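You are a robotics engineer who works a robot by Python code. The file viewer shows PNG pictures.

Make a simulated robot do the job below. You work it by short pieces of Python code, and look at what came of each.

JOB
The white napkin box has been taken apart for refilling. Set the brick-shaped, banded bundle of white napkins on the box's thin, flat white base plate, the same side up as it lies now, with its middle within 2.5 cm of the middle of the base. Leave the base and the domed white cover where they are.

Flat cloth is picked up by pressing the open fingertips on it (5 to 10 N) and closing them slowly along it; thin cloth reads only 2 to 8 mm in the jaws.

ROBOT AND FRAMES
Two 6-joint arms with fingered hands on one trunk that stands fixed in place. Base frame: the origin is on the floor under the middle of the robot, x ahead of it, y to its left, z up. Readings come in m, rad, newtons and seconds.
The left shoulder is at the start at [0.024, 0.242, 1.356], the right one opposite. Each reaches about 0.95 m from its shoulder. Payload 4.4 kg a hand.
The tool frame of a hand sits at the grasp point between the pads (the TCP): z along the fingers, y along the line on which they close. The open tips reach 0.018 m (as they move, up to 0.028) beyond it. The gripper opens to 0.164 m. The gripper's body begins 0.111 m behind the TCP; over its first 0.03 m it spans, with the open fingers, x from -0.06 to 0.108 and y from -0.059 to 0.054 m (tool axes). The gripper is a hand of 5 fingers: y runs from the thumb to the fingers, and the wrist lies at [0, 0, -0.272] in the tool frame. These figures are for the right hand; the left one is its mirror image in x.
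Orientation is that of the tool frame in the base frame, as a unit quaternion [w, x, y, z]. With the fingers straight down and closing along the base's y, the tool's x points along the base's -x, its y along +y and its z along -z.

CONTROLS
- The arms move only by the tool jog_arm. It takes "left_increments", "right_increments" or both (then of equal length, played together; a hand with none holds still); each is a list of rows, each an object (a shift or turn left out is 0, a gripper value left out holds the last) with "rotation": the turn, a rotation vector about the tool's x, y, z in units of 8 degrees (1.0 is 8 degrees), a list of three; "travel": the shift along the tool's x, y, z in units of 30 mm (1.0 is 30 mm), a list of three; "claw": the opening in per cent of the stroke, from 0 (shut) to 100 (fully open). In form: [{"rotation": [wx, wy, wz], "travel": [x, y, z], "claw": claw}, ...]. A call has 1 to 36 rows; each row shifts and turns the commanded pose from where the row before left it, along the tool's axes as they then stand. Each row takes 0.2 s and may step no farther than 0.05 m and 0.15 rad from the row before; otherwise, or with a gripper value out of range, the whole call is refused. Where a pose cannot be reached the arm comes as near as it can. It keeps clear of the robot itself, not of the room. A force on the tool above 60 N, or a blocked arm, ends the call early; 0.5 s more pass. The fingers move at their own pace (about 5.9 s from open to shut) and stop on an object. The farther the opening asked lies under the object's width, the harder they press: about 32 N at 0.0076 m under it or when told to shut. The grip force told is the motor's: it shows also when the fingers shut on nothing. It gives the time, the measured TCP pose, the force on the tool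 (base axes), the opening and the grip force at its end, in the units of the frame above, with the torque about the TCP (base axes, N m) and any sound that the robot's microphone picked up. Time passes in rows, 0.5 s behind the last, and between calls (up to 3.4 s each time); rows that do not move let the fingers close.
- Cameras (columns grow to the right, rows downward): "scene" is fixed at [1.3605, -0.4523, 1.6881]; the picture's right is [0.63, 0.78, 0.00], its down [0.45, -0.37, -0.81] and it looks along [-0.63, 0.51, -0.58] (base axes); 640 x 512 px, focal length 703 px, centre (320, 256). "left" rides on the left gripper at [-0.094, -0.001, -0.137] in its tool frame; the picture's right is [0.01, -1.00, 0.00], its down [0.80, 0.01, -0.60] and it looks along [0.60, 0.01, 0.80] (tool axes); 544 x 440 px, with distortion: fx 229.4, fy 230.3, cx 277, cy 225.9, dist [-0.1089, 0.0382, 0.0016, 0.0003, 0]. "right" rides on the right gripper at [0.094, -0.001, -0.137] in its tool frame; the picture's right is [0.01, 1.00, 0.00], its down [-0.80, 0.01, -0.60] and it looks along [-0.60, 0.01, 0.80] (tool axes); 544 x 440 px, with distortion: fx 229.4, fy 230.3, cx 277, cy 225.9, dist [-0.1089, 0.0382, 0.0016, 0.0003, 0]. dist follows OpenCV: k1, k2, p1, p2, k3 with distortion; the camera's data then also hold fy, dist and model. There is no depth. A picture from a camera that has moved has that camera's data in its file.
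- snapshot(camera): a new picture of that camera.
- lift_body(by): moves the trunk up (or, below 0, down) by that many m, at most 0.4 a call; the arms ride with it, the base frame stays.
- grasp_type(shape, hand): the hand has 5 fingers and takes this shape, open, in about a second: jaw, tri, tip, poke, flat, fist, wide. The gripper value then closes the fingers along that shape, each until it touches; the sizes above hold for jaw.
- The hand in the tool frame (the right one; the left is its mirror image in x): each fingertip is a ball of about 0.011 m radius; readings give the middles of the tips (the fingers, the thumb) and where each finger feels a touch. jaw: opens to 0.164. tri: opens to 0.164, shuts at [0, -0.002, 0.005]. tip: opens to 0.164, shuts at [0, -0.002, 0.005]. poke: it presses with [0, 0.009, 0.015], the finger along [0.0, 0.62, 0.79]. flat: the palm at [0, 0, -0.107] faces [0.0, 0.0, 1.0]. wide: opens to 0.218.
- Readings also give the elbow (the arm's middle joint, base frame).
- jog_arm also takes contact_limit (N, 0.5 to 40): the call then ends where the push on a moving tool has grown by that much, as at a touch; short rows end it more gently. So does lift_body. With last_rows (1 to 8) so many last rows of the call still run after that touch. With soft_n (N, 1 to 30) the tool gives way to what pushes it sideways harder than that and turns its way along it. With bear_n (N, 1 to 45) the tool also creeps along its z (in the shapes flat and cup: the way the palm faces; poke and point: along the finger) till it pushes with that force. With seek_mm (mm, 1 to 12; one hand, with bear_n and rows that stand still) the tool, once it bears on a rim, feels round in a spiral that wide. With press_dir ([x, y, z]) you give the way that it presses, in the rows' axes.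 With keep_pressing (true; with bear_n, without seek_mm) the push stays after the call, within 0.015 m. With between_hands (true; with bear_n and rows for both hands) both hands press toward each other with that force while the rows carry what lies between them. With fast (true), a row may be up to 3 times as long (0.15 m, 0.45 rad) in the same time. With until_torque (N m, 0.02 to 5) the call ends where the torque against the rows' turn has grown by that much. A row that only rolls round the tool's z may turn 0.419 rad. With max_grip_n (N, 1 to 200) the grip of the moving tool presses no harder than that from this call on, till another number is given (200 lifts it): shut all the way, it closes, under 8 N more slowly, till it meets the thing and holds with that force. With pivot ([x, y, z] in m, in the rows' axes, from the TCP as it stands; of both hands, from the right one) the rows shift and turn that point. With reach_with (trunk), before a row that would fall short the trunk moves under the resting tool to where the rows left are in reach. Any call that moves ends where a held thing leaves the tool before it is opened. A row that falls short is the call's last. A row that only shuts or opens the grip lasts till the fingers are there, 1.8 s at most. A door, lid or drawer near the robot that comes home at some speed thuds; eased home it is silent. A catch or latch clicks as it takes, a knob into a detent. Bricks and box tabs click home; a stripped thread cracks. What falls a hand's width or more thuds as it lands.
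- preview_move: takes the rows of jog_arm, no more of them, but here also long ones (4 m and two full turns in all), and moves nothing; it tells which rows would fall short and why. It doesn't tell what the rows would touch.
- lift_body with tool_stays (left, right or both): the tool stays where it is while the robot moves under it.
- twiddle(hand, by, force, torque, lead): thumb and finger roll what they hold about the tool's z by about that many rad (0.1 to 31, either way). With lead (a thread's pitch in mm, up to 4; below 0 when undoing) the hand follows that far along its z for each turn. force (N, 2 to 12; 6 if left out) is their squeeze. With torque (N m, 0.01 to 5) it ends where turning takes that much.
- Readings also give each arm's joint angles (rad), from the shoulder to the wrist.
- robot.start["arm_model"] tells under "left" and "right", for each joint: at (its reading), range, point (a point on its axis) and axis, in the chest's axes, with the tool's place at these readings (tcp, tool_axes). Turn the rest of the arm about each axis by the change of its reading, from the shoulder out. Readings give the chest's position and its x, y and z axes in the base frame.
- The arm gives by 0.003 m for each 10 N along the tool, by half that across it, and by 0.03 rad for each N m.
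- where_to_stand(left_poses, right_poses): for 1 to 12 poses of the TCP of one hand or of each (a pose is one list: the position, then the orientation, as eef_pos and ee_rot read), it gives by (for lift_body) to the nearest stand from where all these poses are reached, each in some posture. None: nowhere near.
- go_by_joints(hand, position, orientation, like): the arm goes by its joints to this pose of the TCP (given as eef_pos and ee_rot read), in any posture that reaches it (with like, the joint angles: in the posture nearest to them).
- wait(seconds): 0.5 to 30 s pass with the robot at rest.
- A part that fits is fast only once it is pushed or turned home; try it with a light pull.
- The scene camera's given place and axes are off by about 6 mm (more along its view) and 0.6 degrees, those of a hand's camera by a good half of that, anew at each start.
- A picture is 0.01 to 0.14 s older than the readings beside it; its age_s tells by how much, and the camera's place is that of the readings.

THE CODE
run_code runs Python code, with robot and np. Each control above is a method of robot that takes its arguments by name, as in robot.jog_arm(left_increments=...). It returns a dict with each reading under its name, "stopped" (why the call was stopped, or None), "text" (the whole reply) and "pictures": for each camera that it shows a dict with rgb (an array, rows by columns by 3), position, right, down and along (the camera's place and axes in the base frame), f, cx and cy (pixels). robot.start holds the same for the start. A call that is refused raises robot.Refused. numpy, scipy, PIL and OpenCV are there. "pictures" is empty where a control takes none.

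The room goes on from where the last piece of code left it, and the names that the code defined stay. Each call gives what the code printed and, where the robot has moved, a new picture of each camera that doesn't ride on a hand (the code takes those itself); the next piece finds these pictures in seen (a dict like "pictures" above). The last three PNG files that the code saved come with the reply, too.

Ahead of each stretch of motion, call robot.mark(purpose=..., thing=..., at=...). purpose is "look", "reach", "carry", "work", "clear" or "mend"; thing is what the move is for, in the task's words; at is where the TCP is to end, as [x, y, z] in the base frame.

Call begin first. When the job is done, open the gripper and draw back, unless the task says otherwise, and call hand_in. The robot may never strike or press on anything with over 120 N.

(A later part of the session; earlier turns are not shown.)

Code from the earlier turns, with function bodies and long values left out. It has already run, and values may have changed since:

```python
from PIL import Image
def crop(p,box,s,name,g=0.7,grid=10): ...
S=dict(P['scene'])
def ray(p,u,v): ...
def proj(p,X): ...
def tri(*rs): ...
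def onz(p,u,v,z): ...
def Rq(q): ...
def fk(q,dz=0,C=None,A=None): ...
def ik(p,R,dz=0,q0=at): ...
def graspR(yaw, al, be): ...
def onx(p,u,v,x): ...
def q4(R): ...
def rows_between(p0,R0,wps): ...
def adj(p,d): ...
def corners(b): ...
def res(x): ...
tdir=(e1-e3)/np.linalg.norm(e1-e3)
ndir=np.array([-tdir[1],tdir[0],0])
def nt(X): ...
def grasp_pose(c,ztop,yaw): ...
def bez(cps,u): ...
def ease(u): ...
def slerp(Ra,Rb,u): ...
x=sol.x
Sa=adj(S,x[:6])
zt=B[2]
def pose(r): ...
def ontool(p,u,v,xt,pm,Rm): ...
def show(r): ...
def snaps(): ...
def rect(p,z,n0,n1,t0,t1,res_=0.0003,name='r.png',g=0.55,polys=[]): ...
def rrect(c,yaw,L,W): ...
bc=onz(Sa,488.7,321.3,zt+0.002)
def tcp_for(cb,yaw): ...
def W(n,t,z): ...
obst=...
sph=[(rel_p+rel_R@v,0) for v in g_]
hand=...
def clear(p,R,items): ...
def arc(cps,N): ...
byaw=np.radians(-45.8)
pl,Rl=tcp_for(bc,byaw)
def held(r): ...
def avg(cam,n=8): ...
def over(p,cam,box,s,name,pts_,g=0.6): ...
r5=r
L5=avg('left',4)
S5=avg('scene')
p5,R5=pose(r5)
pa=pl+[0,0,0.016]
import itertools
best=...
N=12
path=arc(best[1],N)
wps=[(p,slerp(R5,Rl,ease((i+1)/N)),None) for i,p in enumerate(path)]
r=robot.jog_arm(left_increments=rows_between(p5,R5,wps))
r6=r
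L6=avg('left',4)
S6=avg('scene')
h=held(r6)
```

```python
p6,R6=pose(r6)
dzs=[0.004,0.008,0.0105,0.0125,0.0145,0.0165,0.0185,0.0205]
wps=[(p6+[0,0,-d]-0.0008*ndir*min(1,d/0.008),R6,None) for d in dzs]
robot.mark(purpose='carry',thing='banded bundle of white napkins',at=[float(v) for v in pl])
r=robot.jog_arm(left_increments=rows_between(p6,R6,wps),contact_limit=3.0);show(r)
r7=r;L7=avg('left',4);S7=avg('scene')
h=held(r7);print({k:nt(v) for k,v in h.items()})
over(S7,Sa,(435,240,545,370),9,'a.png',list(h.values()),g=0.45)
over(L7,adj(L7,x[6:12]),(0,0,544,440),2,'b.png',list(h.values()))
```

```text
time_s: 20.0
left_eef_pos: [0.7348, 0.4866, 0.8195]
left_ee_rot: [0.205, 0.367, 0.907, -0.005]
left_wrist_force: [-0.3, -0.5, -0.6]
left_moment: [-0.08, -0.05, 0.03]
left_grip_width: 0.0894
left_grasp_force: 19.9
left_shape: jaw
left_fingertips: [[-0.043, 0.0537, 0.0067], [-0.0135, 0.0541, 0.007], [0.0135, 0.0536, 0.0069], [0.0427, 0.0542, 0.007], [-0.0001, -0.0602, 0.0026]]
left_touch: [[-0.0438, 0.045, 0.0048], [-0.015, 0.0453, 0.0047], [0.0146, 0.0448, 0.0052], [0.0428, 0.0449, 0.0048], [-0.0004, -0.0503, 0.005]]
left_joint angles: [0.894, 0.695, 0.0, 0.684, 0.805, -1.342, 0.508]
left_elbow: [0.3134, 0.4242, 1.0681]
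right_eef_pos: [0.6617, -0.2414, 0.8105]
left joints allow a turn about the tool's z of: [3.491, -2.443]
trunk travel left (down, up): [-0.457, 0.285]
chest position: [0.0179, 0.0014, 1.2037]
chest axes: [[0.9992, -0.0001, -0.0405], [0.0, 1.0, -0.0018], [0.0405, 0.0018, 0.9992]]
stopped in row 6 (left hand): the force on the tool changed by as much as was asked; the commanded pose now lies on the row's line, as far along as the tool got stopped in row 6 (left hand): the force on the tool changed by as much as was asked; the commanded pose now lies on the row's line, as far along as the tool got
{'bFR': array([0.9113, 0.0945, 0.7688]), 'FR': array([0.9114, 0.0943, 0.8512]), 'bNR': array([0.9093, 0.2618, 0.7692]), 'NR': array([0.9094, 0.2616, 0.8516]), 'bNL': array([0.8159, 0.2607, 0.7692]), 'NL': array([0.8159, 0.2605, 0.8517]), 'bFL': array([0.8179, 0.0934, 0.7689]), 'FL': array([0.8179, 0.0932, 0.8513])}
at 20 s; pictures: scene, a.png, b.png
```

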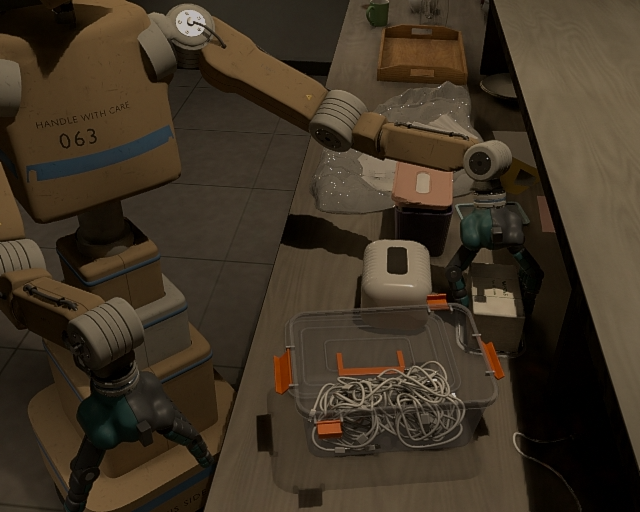

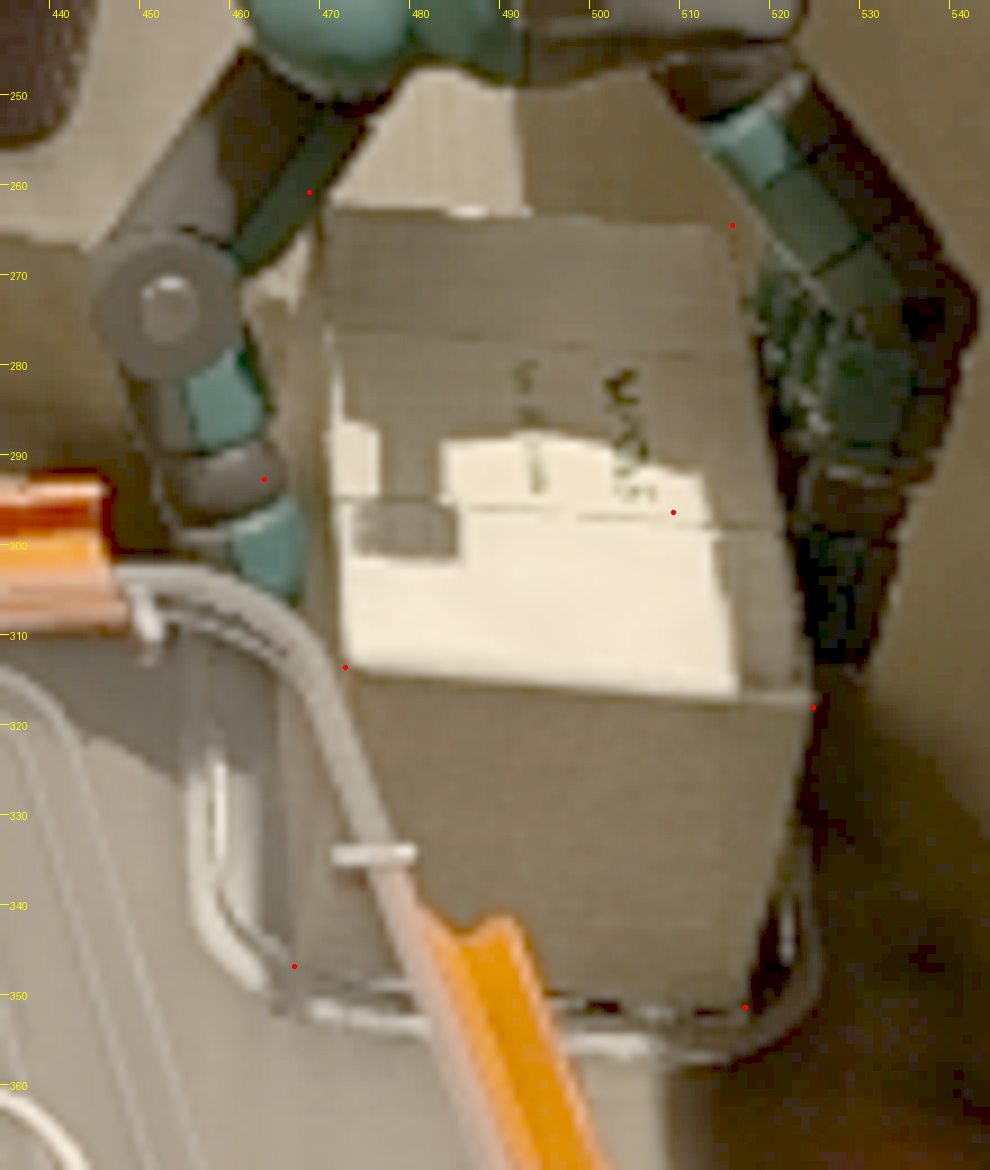

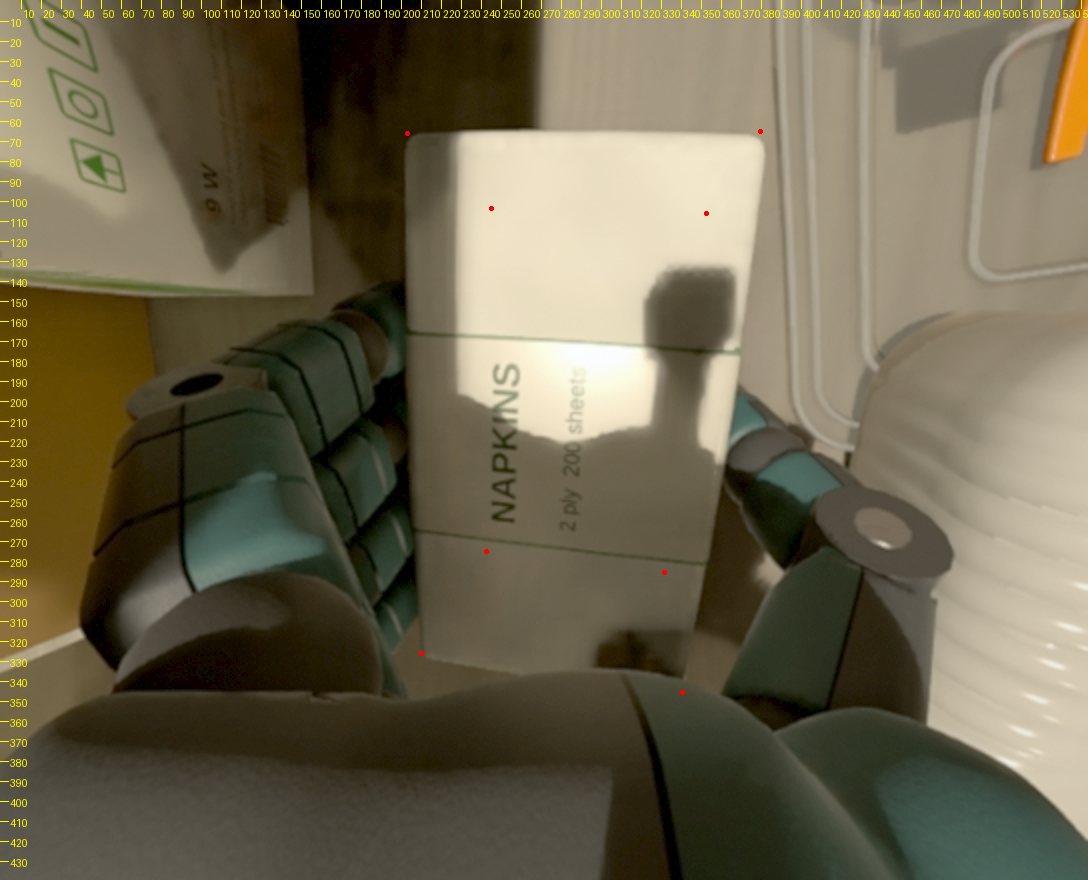

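```python
def rr_out(c,yaw,L,Wd,rad):
    l=np.array([np.cos(yaw),np.sin(yaw),0]);s=np.array([-l[1],l[0],0]);o=[]
    for k,(a,b) in enumerate([(1,1),(-1,1),(-1,-1),(1,-1)]):
        for th in np.linspace(k*np.pi/2,(k+1)*np.pi/2,10):
            o.append(c+l*(a*(L/2-rad)+rad*np.cos(th))+s*(b*(Wd/2-rad)+rad*np.sin(th)))
    return o
zr=zt+0.007
ring=rr_out(W(0.8625,0.1745,zr),byaw,0.186,0.119,0.031)
S7=avg('scene',16)
rect(Sa,zr,0.78,0.95,0.06,0.30,res_=0.0002,name='a.png',g=0.55,polys=[[h[k] for k in ['bFR','bNR','bNL','bFL']],ring])
rect(adj(S7,x[:6]),zr,0.78,0.95,0.18,0.30,res_=0.00015,name='b.png',g=0.45,polys=[])
rect(Sa,zr,0.78,0.95,0.18,0.30,res_=0.00015,name='c.png',g=0.45,polys=[])
```

```text
at 20 s; pictures: a.png, b.png, c.png
```

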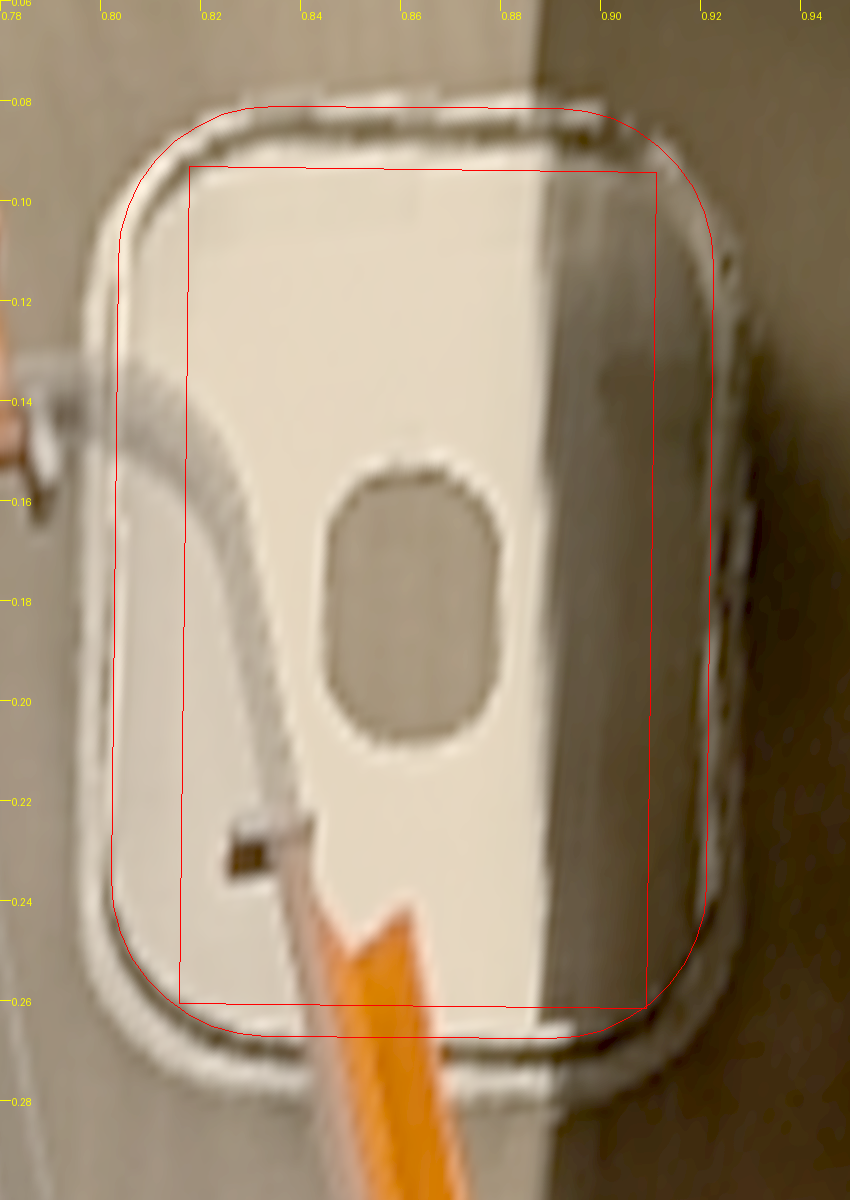

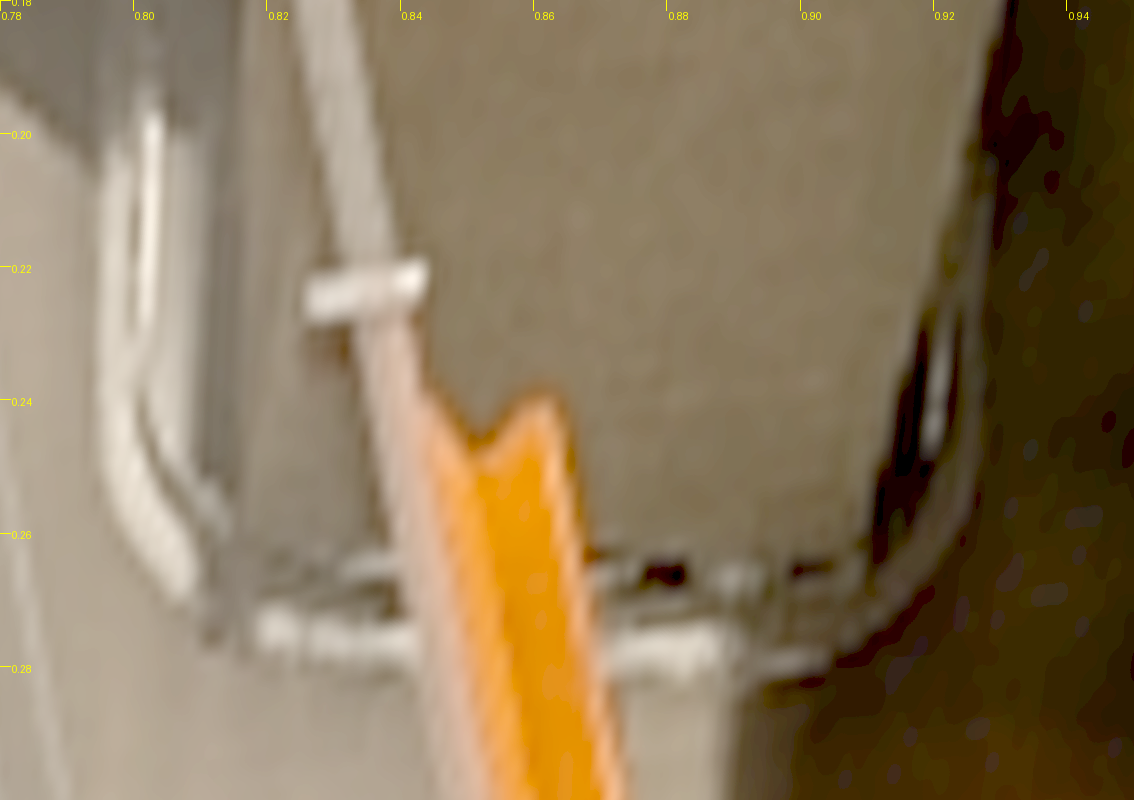

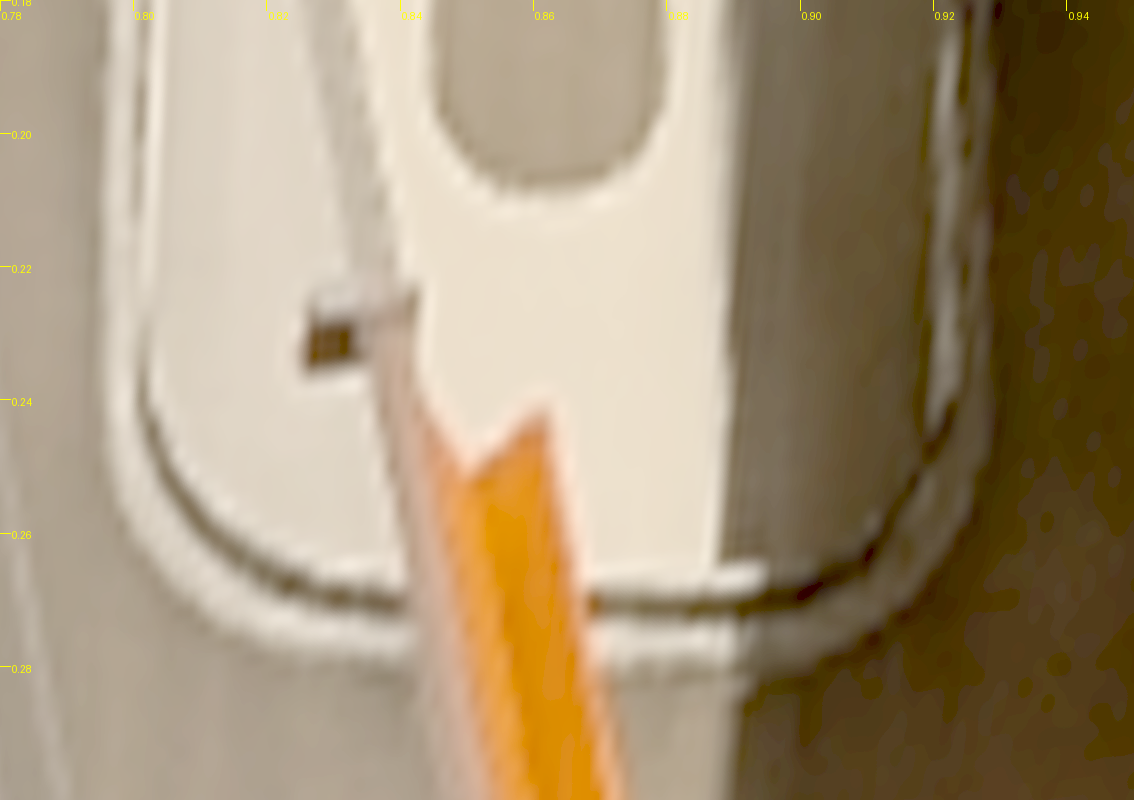

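```python
p7,R7=pose(r7)
d=-0.0043*tdir-0.0006*ndir
offs=[0.2*d+[0,0,0.002],d+[0,0,0.002],d+[0,0,0.0005],d+[0,0,-0.001],d+[0,0,-0.002],d+[0,0,-0.003],d+[0,0,-0.004],d+[0,0,-0.005],d+[0,0,-0.006],d+[0,0,-0.007]]
robot.mark(purpose='carry',thing='banded bundle of white napkins',at=[float(v) for v in p7+d+[0,0,-0.004]])
r=robot.jog_arm(left_increments=rows_between(p7,R7,[(p7+o,R7,None) for o in offs]),contact_limit=3.0);show(r)
r8=r;L8=avg('left',4);S8=avg('scene',16)
h=held(r8);print({k:nt(v) for k,v in h.items()})
over(S8,Sa,(435,240,545,370),9,'a.png',list(h.values()),g=0.45)
over(L8,adj(L8,x[6:12]),(0,0,544,440),2,'b.png',list(h.values()))
rect(adj(S8,x[:6]),zr,0.78,0.95,0.18,0.30,res_=0.00015,name='c.png',g=0.45,polys=[])
```

```text
time_s: 22.2
left_eef_pos: [0.7322, 0.4915, 0.8174]
left_ee_rot: [0.204, 0.367, 0.908, -0.004]
left_wrist_force: [0.4, 0.7, -0.5]
left_moment: [-0.04, -0.01, 0.03]
left_grip_width: 0.0891
left_grasp_force: 20.0
left_shape: jaw
left_fingertips: [[-0.043, 0.0537, 0.0067], [-0.0135, 0.0541, 0.007], [0.0135, 0.0536, 0.0069], [0.0427, 0.0542, 0.007], [-0.0001, -0.0602, 0.0026]]
left_touch: [[-0.043, 0.0461, 0.0047], [-0.014, 0.0449, 0.0051], [0.0133, 0.0448, 0.0056], [0.0432, 0.0443, 0.0047], [0.0005, -0.0504, 0.0054]]
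left_joint angles: [0.883, 0.7, 0.0, 0.689, 0.808, -1.342, 0.504]
left_elbow: [0.3127, 0.4267, 1.0692]
right_eef_pos: [0.6612, -0.2415, 0.8108]
left joints allow a turn about the tool's z of: [3.491, -2.443]
trunk travel left (down, up): [-0.457, 0.285]
chest position: [0.0178, 0.0014, 1.2037]
chest axes: [[0.9992, 0.0, -0.0404], [0.0, 1.0, -0.0018], [0.0404, 0.0018, 0.9992]]
stopped in row 8 (left hand): the force on the tool changed by as much as was asked; the commanded pose now lies on the row's line, as far along as the tool got stopped in row 8 (left hand): the force on the tool changed by as much as was asked; the commanded pose now lies on the row's line, as far along as the tool got
{'bFR': array([0.9129, 0.089 , 0.7669]), 'FR': array([0.9129, 0.089 , 0.8494]), 'bNR': array([0.9111, 0.2563, 0.7668]), 'NR': array([0.9111, 0.2563, 0.8493]), 'bNL': array([0.8176, 0.2553, 0.7669]), 'NL': array([0.8176, 0.2553, 0.8493]), 'bFL': array([0.8194, 0.088 , 0.767 ]), 'FL': array([0.8194, 0.088 , 0.8494])}
at 22 s; pictures: scene, a.png, b.png, c.png
```

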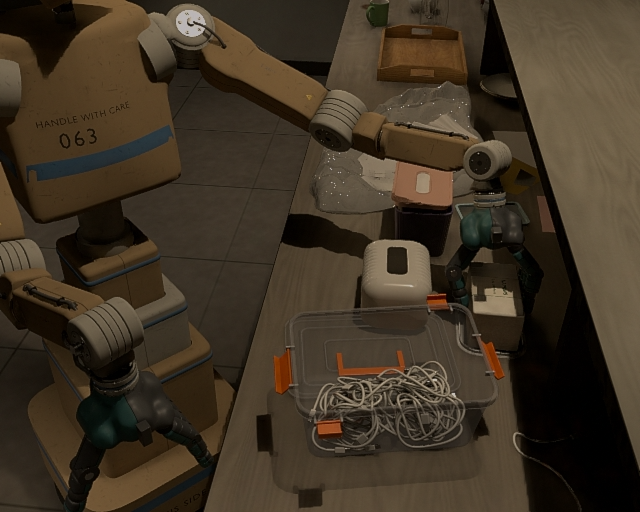

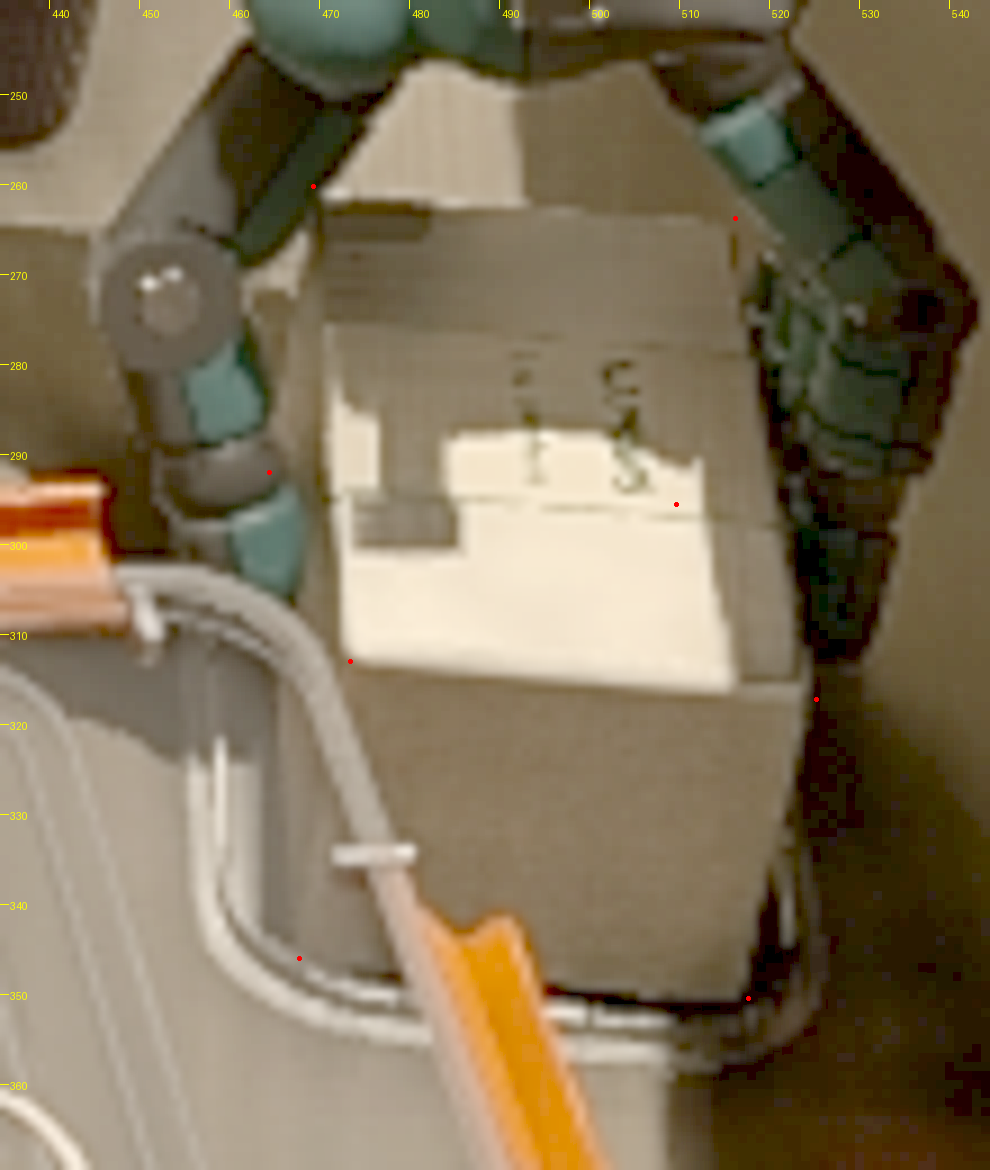

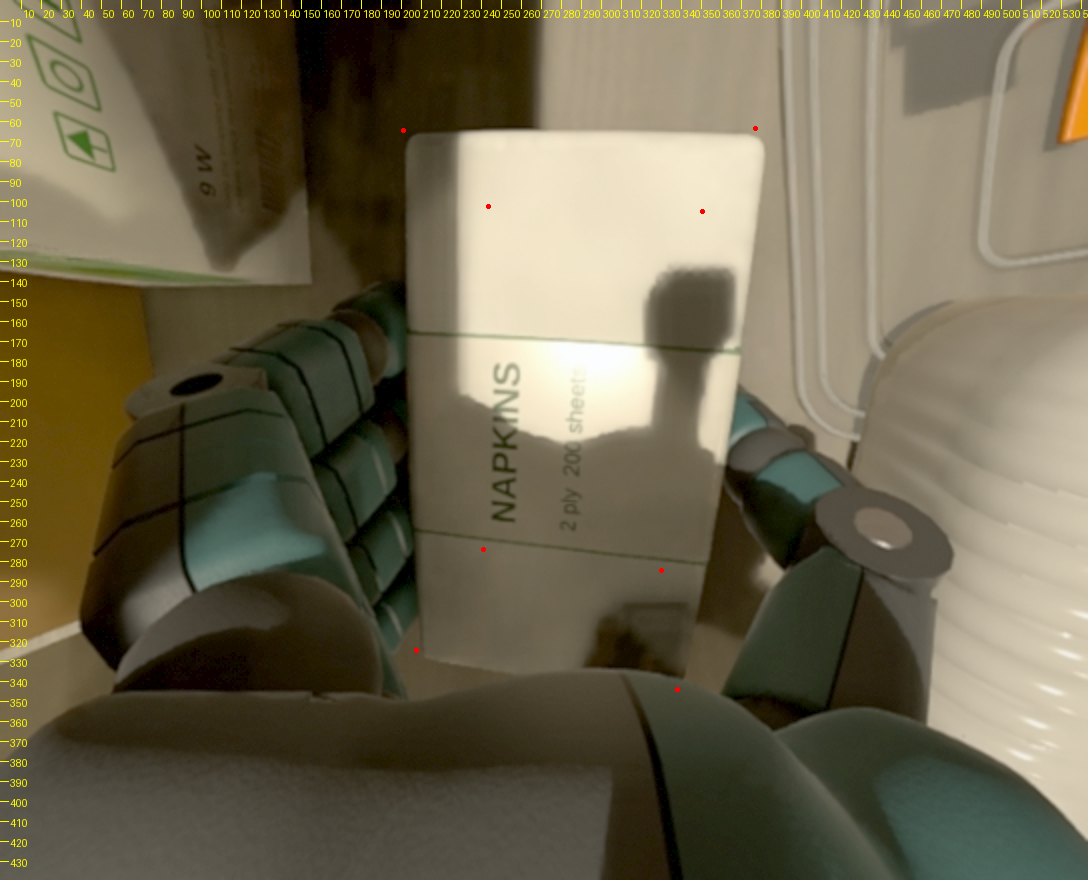

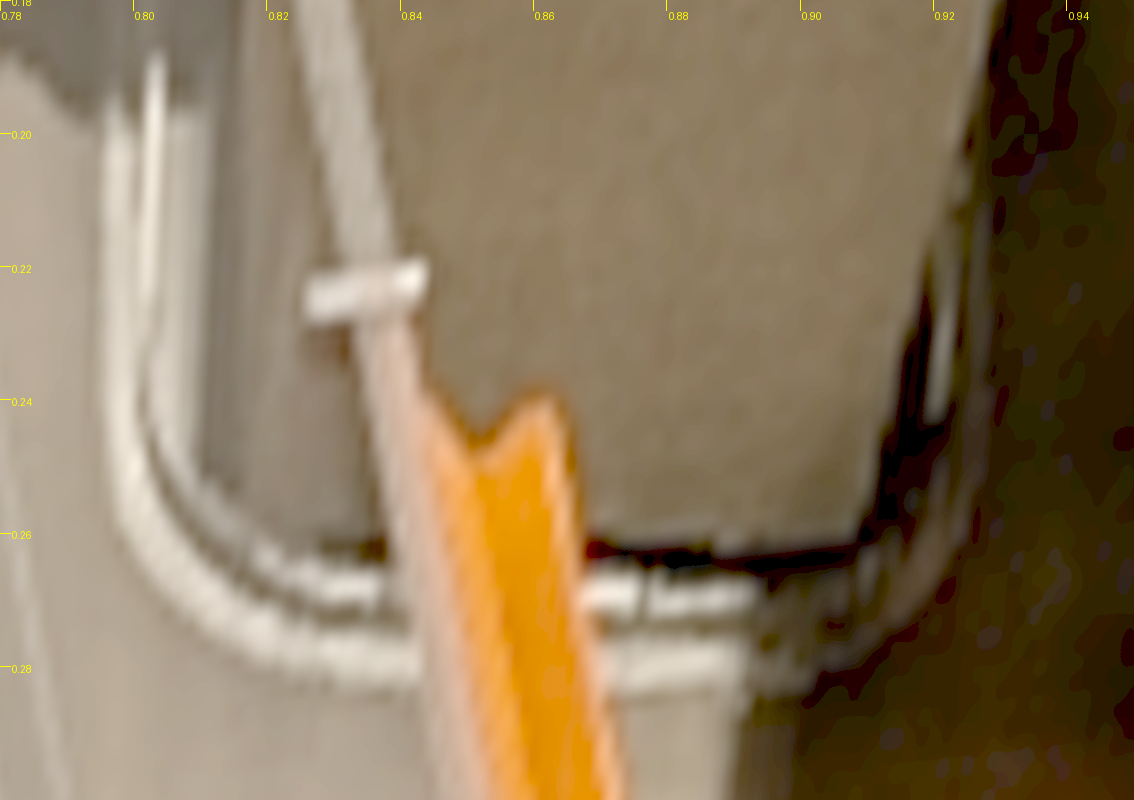

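```python
p8,R8=pose(r8)
obst['shelfB']=([0.912,-2,1.06],[2,2,1.13]);obst['bundle']=([0.816,0.088,0],[0.911,0.258,0.85])
hand2=[(np.array([a,y,z]),rr) for a in (-0.043,-0.014,0.014,0.043) for y,z,rr in [(0.074,0.007,0.012),(0.076,-0.026,0.012),(0.078,-0.06,0.014),(0.059,-0.087,0.014),(0.035,-0.125,0.022)]]+[(np.array(v),rr) for v,rr in [((0,-0.079,0.003),0.014),((0,-0.073,-0.058),0.017),((0,-0.035,-0.125),0.03),((-0.095,0,-0.137),0.02),((0,0,-0.2),0.04),((0,0,-0.272),0.06)]]
pe=W(0.775,0.135,0.965)
N=13
path=arc([p8,W(0.861,0.16,0.885),W(0.862,0.152,0.90),W(0.83,0.145,0.915),pe],N)
for p in path: print(nt(p).round(3),clear(p,R8,hand2))
wps=[(p,R8,None) for p in path]
print(robot.preview_move(left_increments=rows_between(p8,R8,wps))['text'])
```

```text
[0.866 0.167 0.821] {'dome': 0.023, 'pink': 0.114, 'bin': 0.085, 'shelf': 0.047, 'sup': 0.153, 'shelfB': 0.027, 'bundle': 0.014}
[0.865 0.166 0.829] {'dome': 0.023, 'pink': 0.114, 'bin': 0.092, 'shelf': 0.043, 'sup': 0.154, 'shelfB': 0.028, 'bundle': 0.014}
[0.864 0.164 0.842] {'dome': 0.025, 'pink': 0.115, 'bin': 0.099, 'shelf': 0.038, 'sup': 0.155, 'shelfB': 0.029, 'bundle': 0.015}
[0.862 0.161 0.859] {'dome': 0.026, 'pink': 0.117, 'bin': 0.102, 'shelf': 0.032, 'sup': 0.158, 'shelfB': 0.03, 'bundle': 0.014}
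[0.859 0.158 0.878] {'dome': 0.022, 'pink': 0.12, 'bin': 0.105, 'shelf': 0.022, 'sup': 0.161, 'shelfB': 0.034, 'bundle': 0.015}
[0.85  0.153 0.896] {'dome': 0.018, 'pink': 0.123, 'bin': 0.11, 'shelf': 0.013, 'sup': 0.167, 'shelfB': 0.032, 'bundle': 0.025}
[0.837 0.148 0.912] {'dome': 0.02, 'pink': 0.124, 'bin': 0.115, 'shelf': 0.017, 'sup': 0.173, 'shelfB': 0.039, 'bundle': 0.038}
[0.821 0.144 0.926] {'dome': 0.031, 'pink': 0.127, 'bin': 0.116, 'shelf': 0.032, 'sup': 0.179, 'shelfB': 0.041, 'bundle': 0.052}
[0.807 0.141 0.938] {'dome': 0.043, 'pink': 0.131, 'bin': 0.114, 'shelf': 0.046, 'sup': 0.186, 'shelfB': 0.041, 'bundle': 0.064}
[0.794 0.138 0.949] {'dome': 0.054, 'pink': 0.13, 'bin': 0.115, 'shelf': 0.058, 'sup': 0.192, 'shelfB': 0.044, 'bundle': 0.075}
[0.784 0.137 0.957] {'dome': 0.062, 'pink': 0.128, 'bin': 0.117, 'shelf': 0.068, 'sup': 0.197, 'shelfB': 0.05, 'bundle': 0.083}
[0.777 0.135 0.963] {'dome': 0.068, 'pink': 0.126, 'bin': 0.119, 'shelf': 0.074, 'sup': 0.201, 'shelfB': 0.055, 'bundle': 0.089}
[0.775 0.135 0.965] {'dome': 0.07, 'pink': 0.125, 'bin': 0.12, 'shelf': 0.075, 'sup': 0.202, 'shelfB': 0.056, 'bundle': 0.091}
every row is in reach
left fingertips at the last pose, as now bent (base frame): [[0.708, 0.458, 0.984], [0.69, 0.478, 0.973], [0.672, 0.496, 0.962], [0.653, 0.516, 0.951], [0.602, 0.404, 0.954]]
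at 22 s; pictures: scene
```

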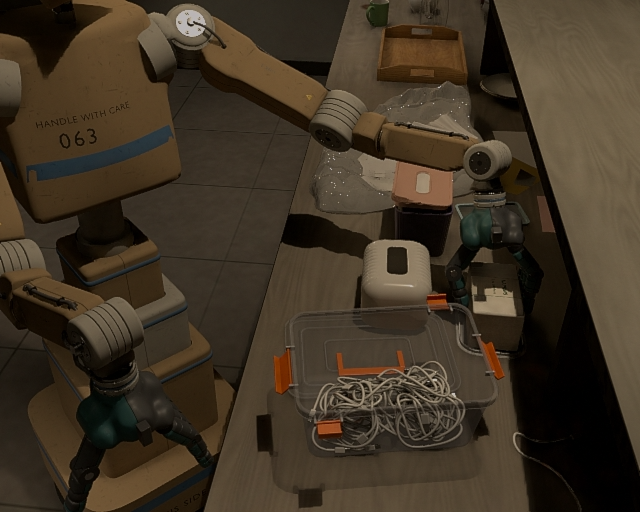

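```python
pe=W(0.745,0.125,0.985)
path=arc([p8,W(0.861,0.16,0.88),W(0.859,0.152,0.89),W(0.83,0.145,0.91),pe],N)
cl=[clear(p,R8,hand2) for p in path];print({k:min(c[k] for c in cl) for k in cl[0]})
robot.mark(purpose='clear',thing='banded bundle of white napkins',at=[float(v) for v in pe])
r=robot.jog_arm(left_increments=[{'claw':78}]);show(r)
if r['left_grip_width']>0.118 and not r['stopped']:
    r=robot.jog_arm(left_increments=rows_between(p8,R8,[(p,R8,100 if i>=8 else None) for i,p in enumerate(path)]));show(r)
r9=r;L9=avg('left',4);S9=avg('scene',16)
crop(S9,(420,230,550,375),8,'a.png',g=0.5);crop(L9,(0,0,544,440),2,'b.png',grid=20)
dd=np.abs(S9['rgb'].astype(float)-S['rgb'].astype(float));Image.fromarray(np.clip(dd*4,0,255).astype(np.uint8)).resize((1280,1024)).save('c.png')
```

```text
{'dome': 0.013, 'pink': 0.114, 'bin': 0.086, 'shelf': 0.02, 'sup': 0.153, 'shelfB': 0.027, 'bundle': 0.012}
time_s: 24.3
left_eef_pos: [0.7292, 0.49, 0.8184]
left_ee_rot: [0.204, 0.367, 0.908, -0.004]
left_wrist_force: [0.0, -0.5, 0.0]
left_mean force: [0.08, 0.06, -0.01]
left_moment: [-0.01, -0.02, -0.01]
left_grip_width: 0.128
left_grasp_force: 0.0
left_shape: jaw
left_fingertips: [[-0.0428, 0.0742, 0.0061], [-0.0145, 0.0744, 0.0063], [0.0141, 0.0736, 0.0069], [0.043, 0.074, 0.0069], [0.0002, -0.0783, 0.0036]]
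left_joint angles: [0.874, 0.702, 0.0, 0.707, 0.81, -1.347, 0.513]
left_elbow: [0.3092, 0.4268, 1.069]
right_eef_pos: [0.6611, -0.2417, 0.8108]
left joints allow a turn about the tool's z of: [3.491, -2.443]
trunk travel left (down, up): [-0.457, 0.285]
chest position: [0.0178, 0.0014, 1.2037]
chest axes: [[0.9992, -0.0001, -0.0404], [0.0, 1.0, -0.0018], [0.0404, 0.0018, 0.9992]] None
time_s: 27.6
left_eef_pos: [0.6135, 0.4341, 0.9879]
left_ee_rot: [0.204, 0.367, 0.908, -0.004]
left_wrist_force: [0.0, 0.3, -0.8]
left_moment: [-0.02, 0.01, 0.01]
left_grip_width: 0.164
left_grasp_force: 0.1
left_shape: jaw
left_fingertips: [[-0.043, 0.0935, 0.0063], [-0.0141, 0.0943, 0.0076], [0.0143, 0.094, 0.0066], [0.043, 0.0939, 0.0067], [-0.0002, -0.0975, 0.0032]]
left_joint angles: [0.637, 0.981, 0.0, 1.597, 1.117, -1.744, 1.065]
left_elbow: [0.229, 0.5134, 1.0745]
right_eef_pos: [0.6611, -0.2417, 0.8107]
left joints allow a turn about the tool's z of: [4.014, -1.92]
trunk travel left (down, up): [-0.457, 0.285]
chest position: [0.0187, 0.0023, 1.204]
chest axes: [[0.9992, -0.0001, -0.0397], [0.0, 1.0, -0.0019], [0.0397, 0.0019, 0.9992]] None
at 28 s; pictures: scene, a.png, b.png, c.png
```

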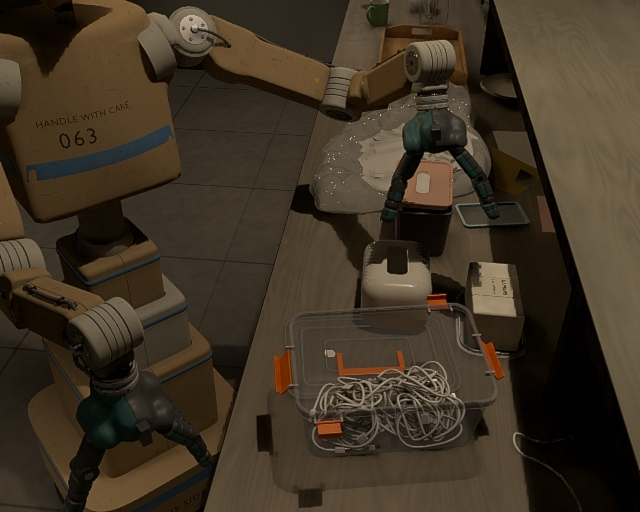

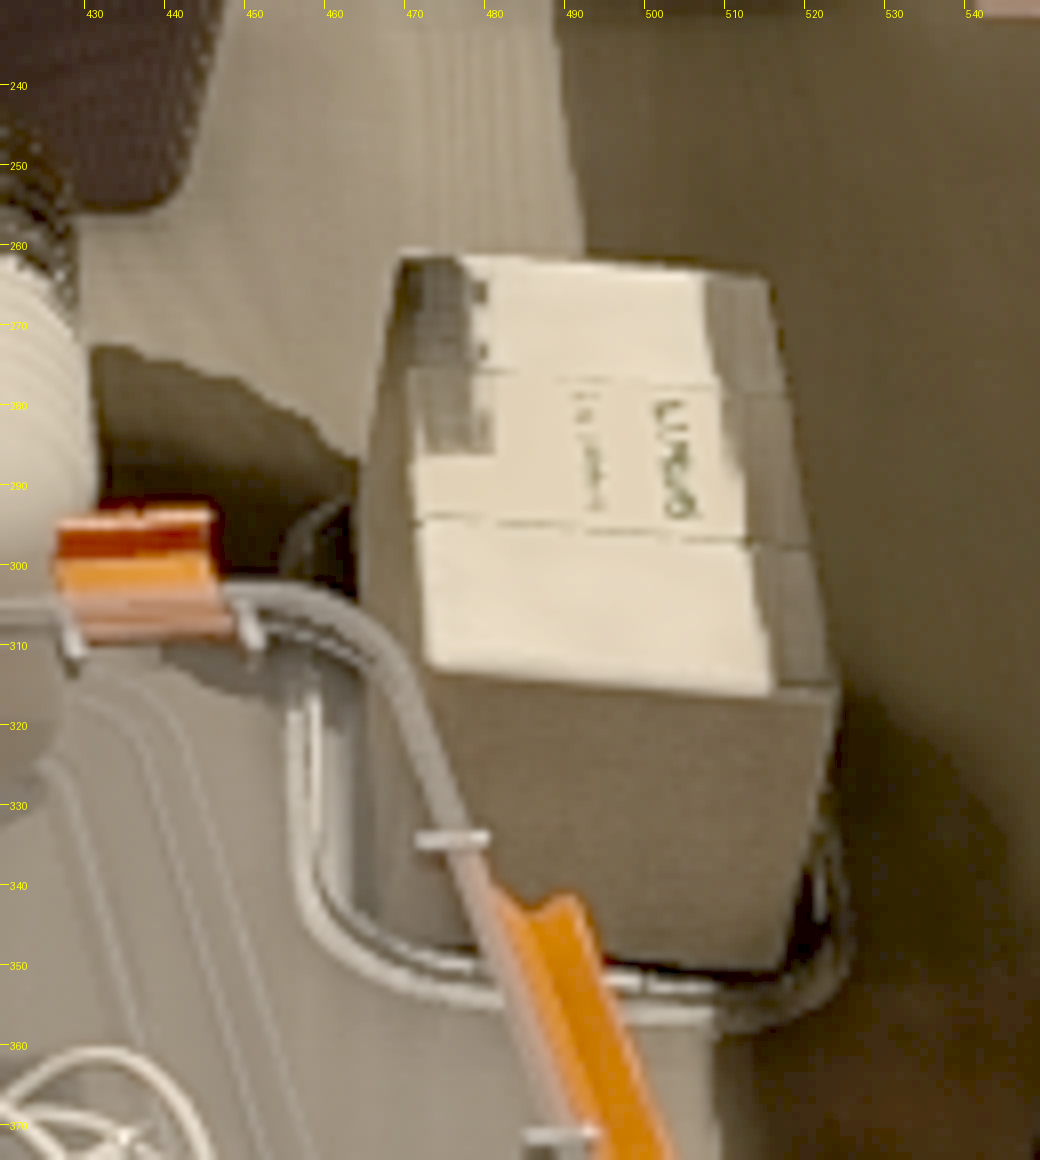

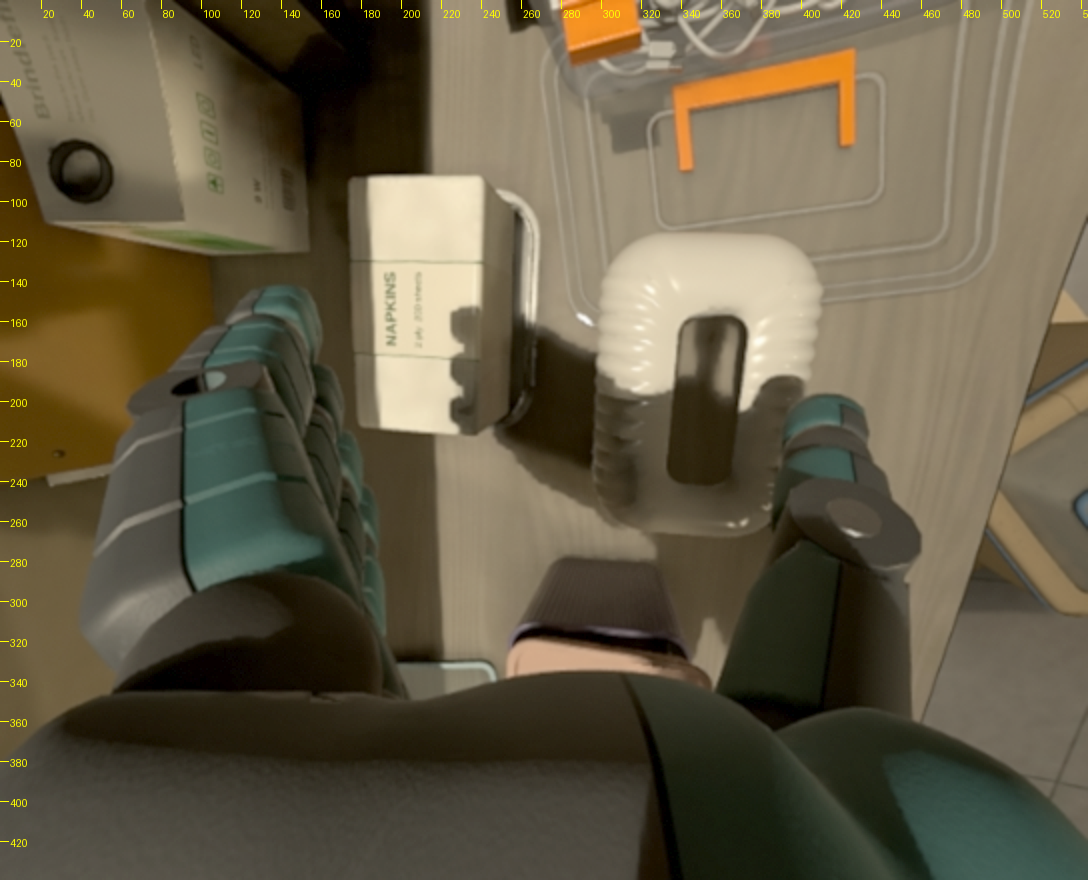

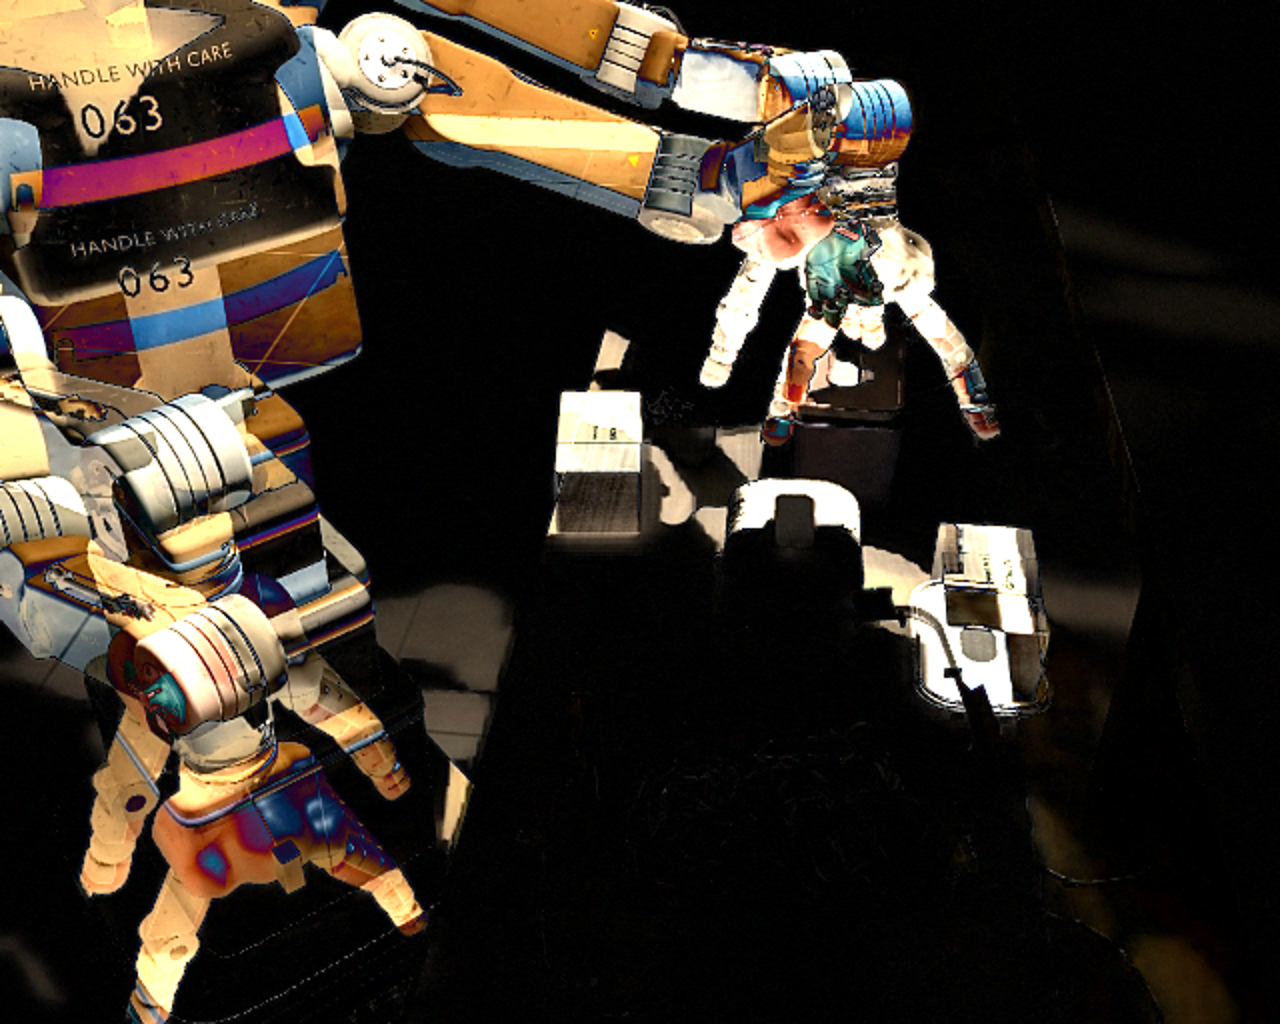

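```python
La9=adj(L9,x[6:12]);Q=[]
for k,a,b in [('FL',(470,260.7),(237.5,216.5)),('FR',(515.5,264),(178.5,213.5)),('NR',(524.5,317),(174,87.5)),('NL',(472.5,313),(241,86.5))]:
    X,e=tri(ray(Sa,*a),ray(La9,*b));Q.append(X);print(k,nt(X),np.round(e,4))
c=np.mean(Q,0);print('bundle',c,'base',bc,'offset',np.linalg.norm((c-bc)[:2]))
```

```text
FL [0.8209 0.0896 0.8495] [0.0004 0.0004]
FR [0.9125 0.0878 0.8484] [0.0009 0.0009]
NR [0.9093 0.2582 0.8513] [0.0001 0.0001]
NL [0.8166 0.2564 0.8501] [0.0009 0.0009]
bundle [0.7357 0.4864 0.8498] base [0.7362 0.4837 0.765 ] offset 0.002713115446444372
at 28 s; pictures: none, as the robot has not moved
```

Request:
hand_in()

```text
Handed in.
```

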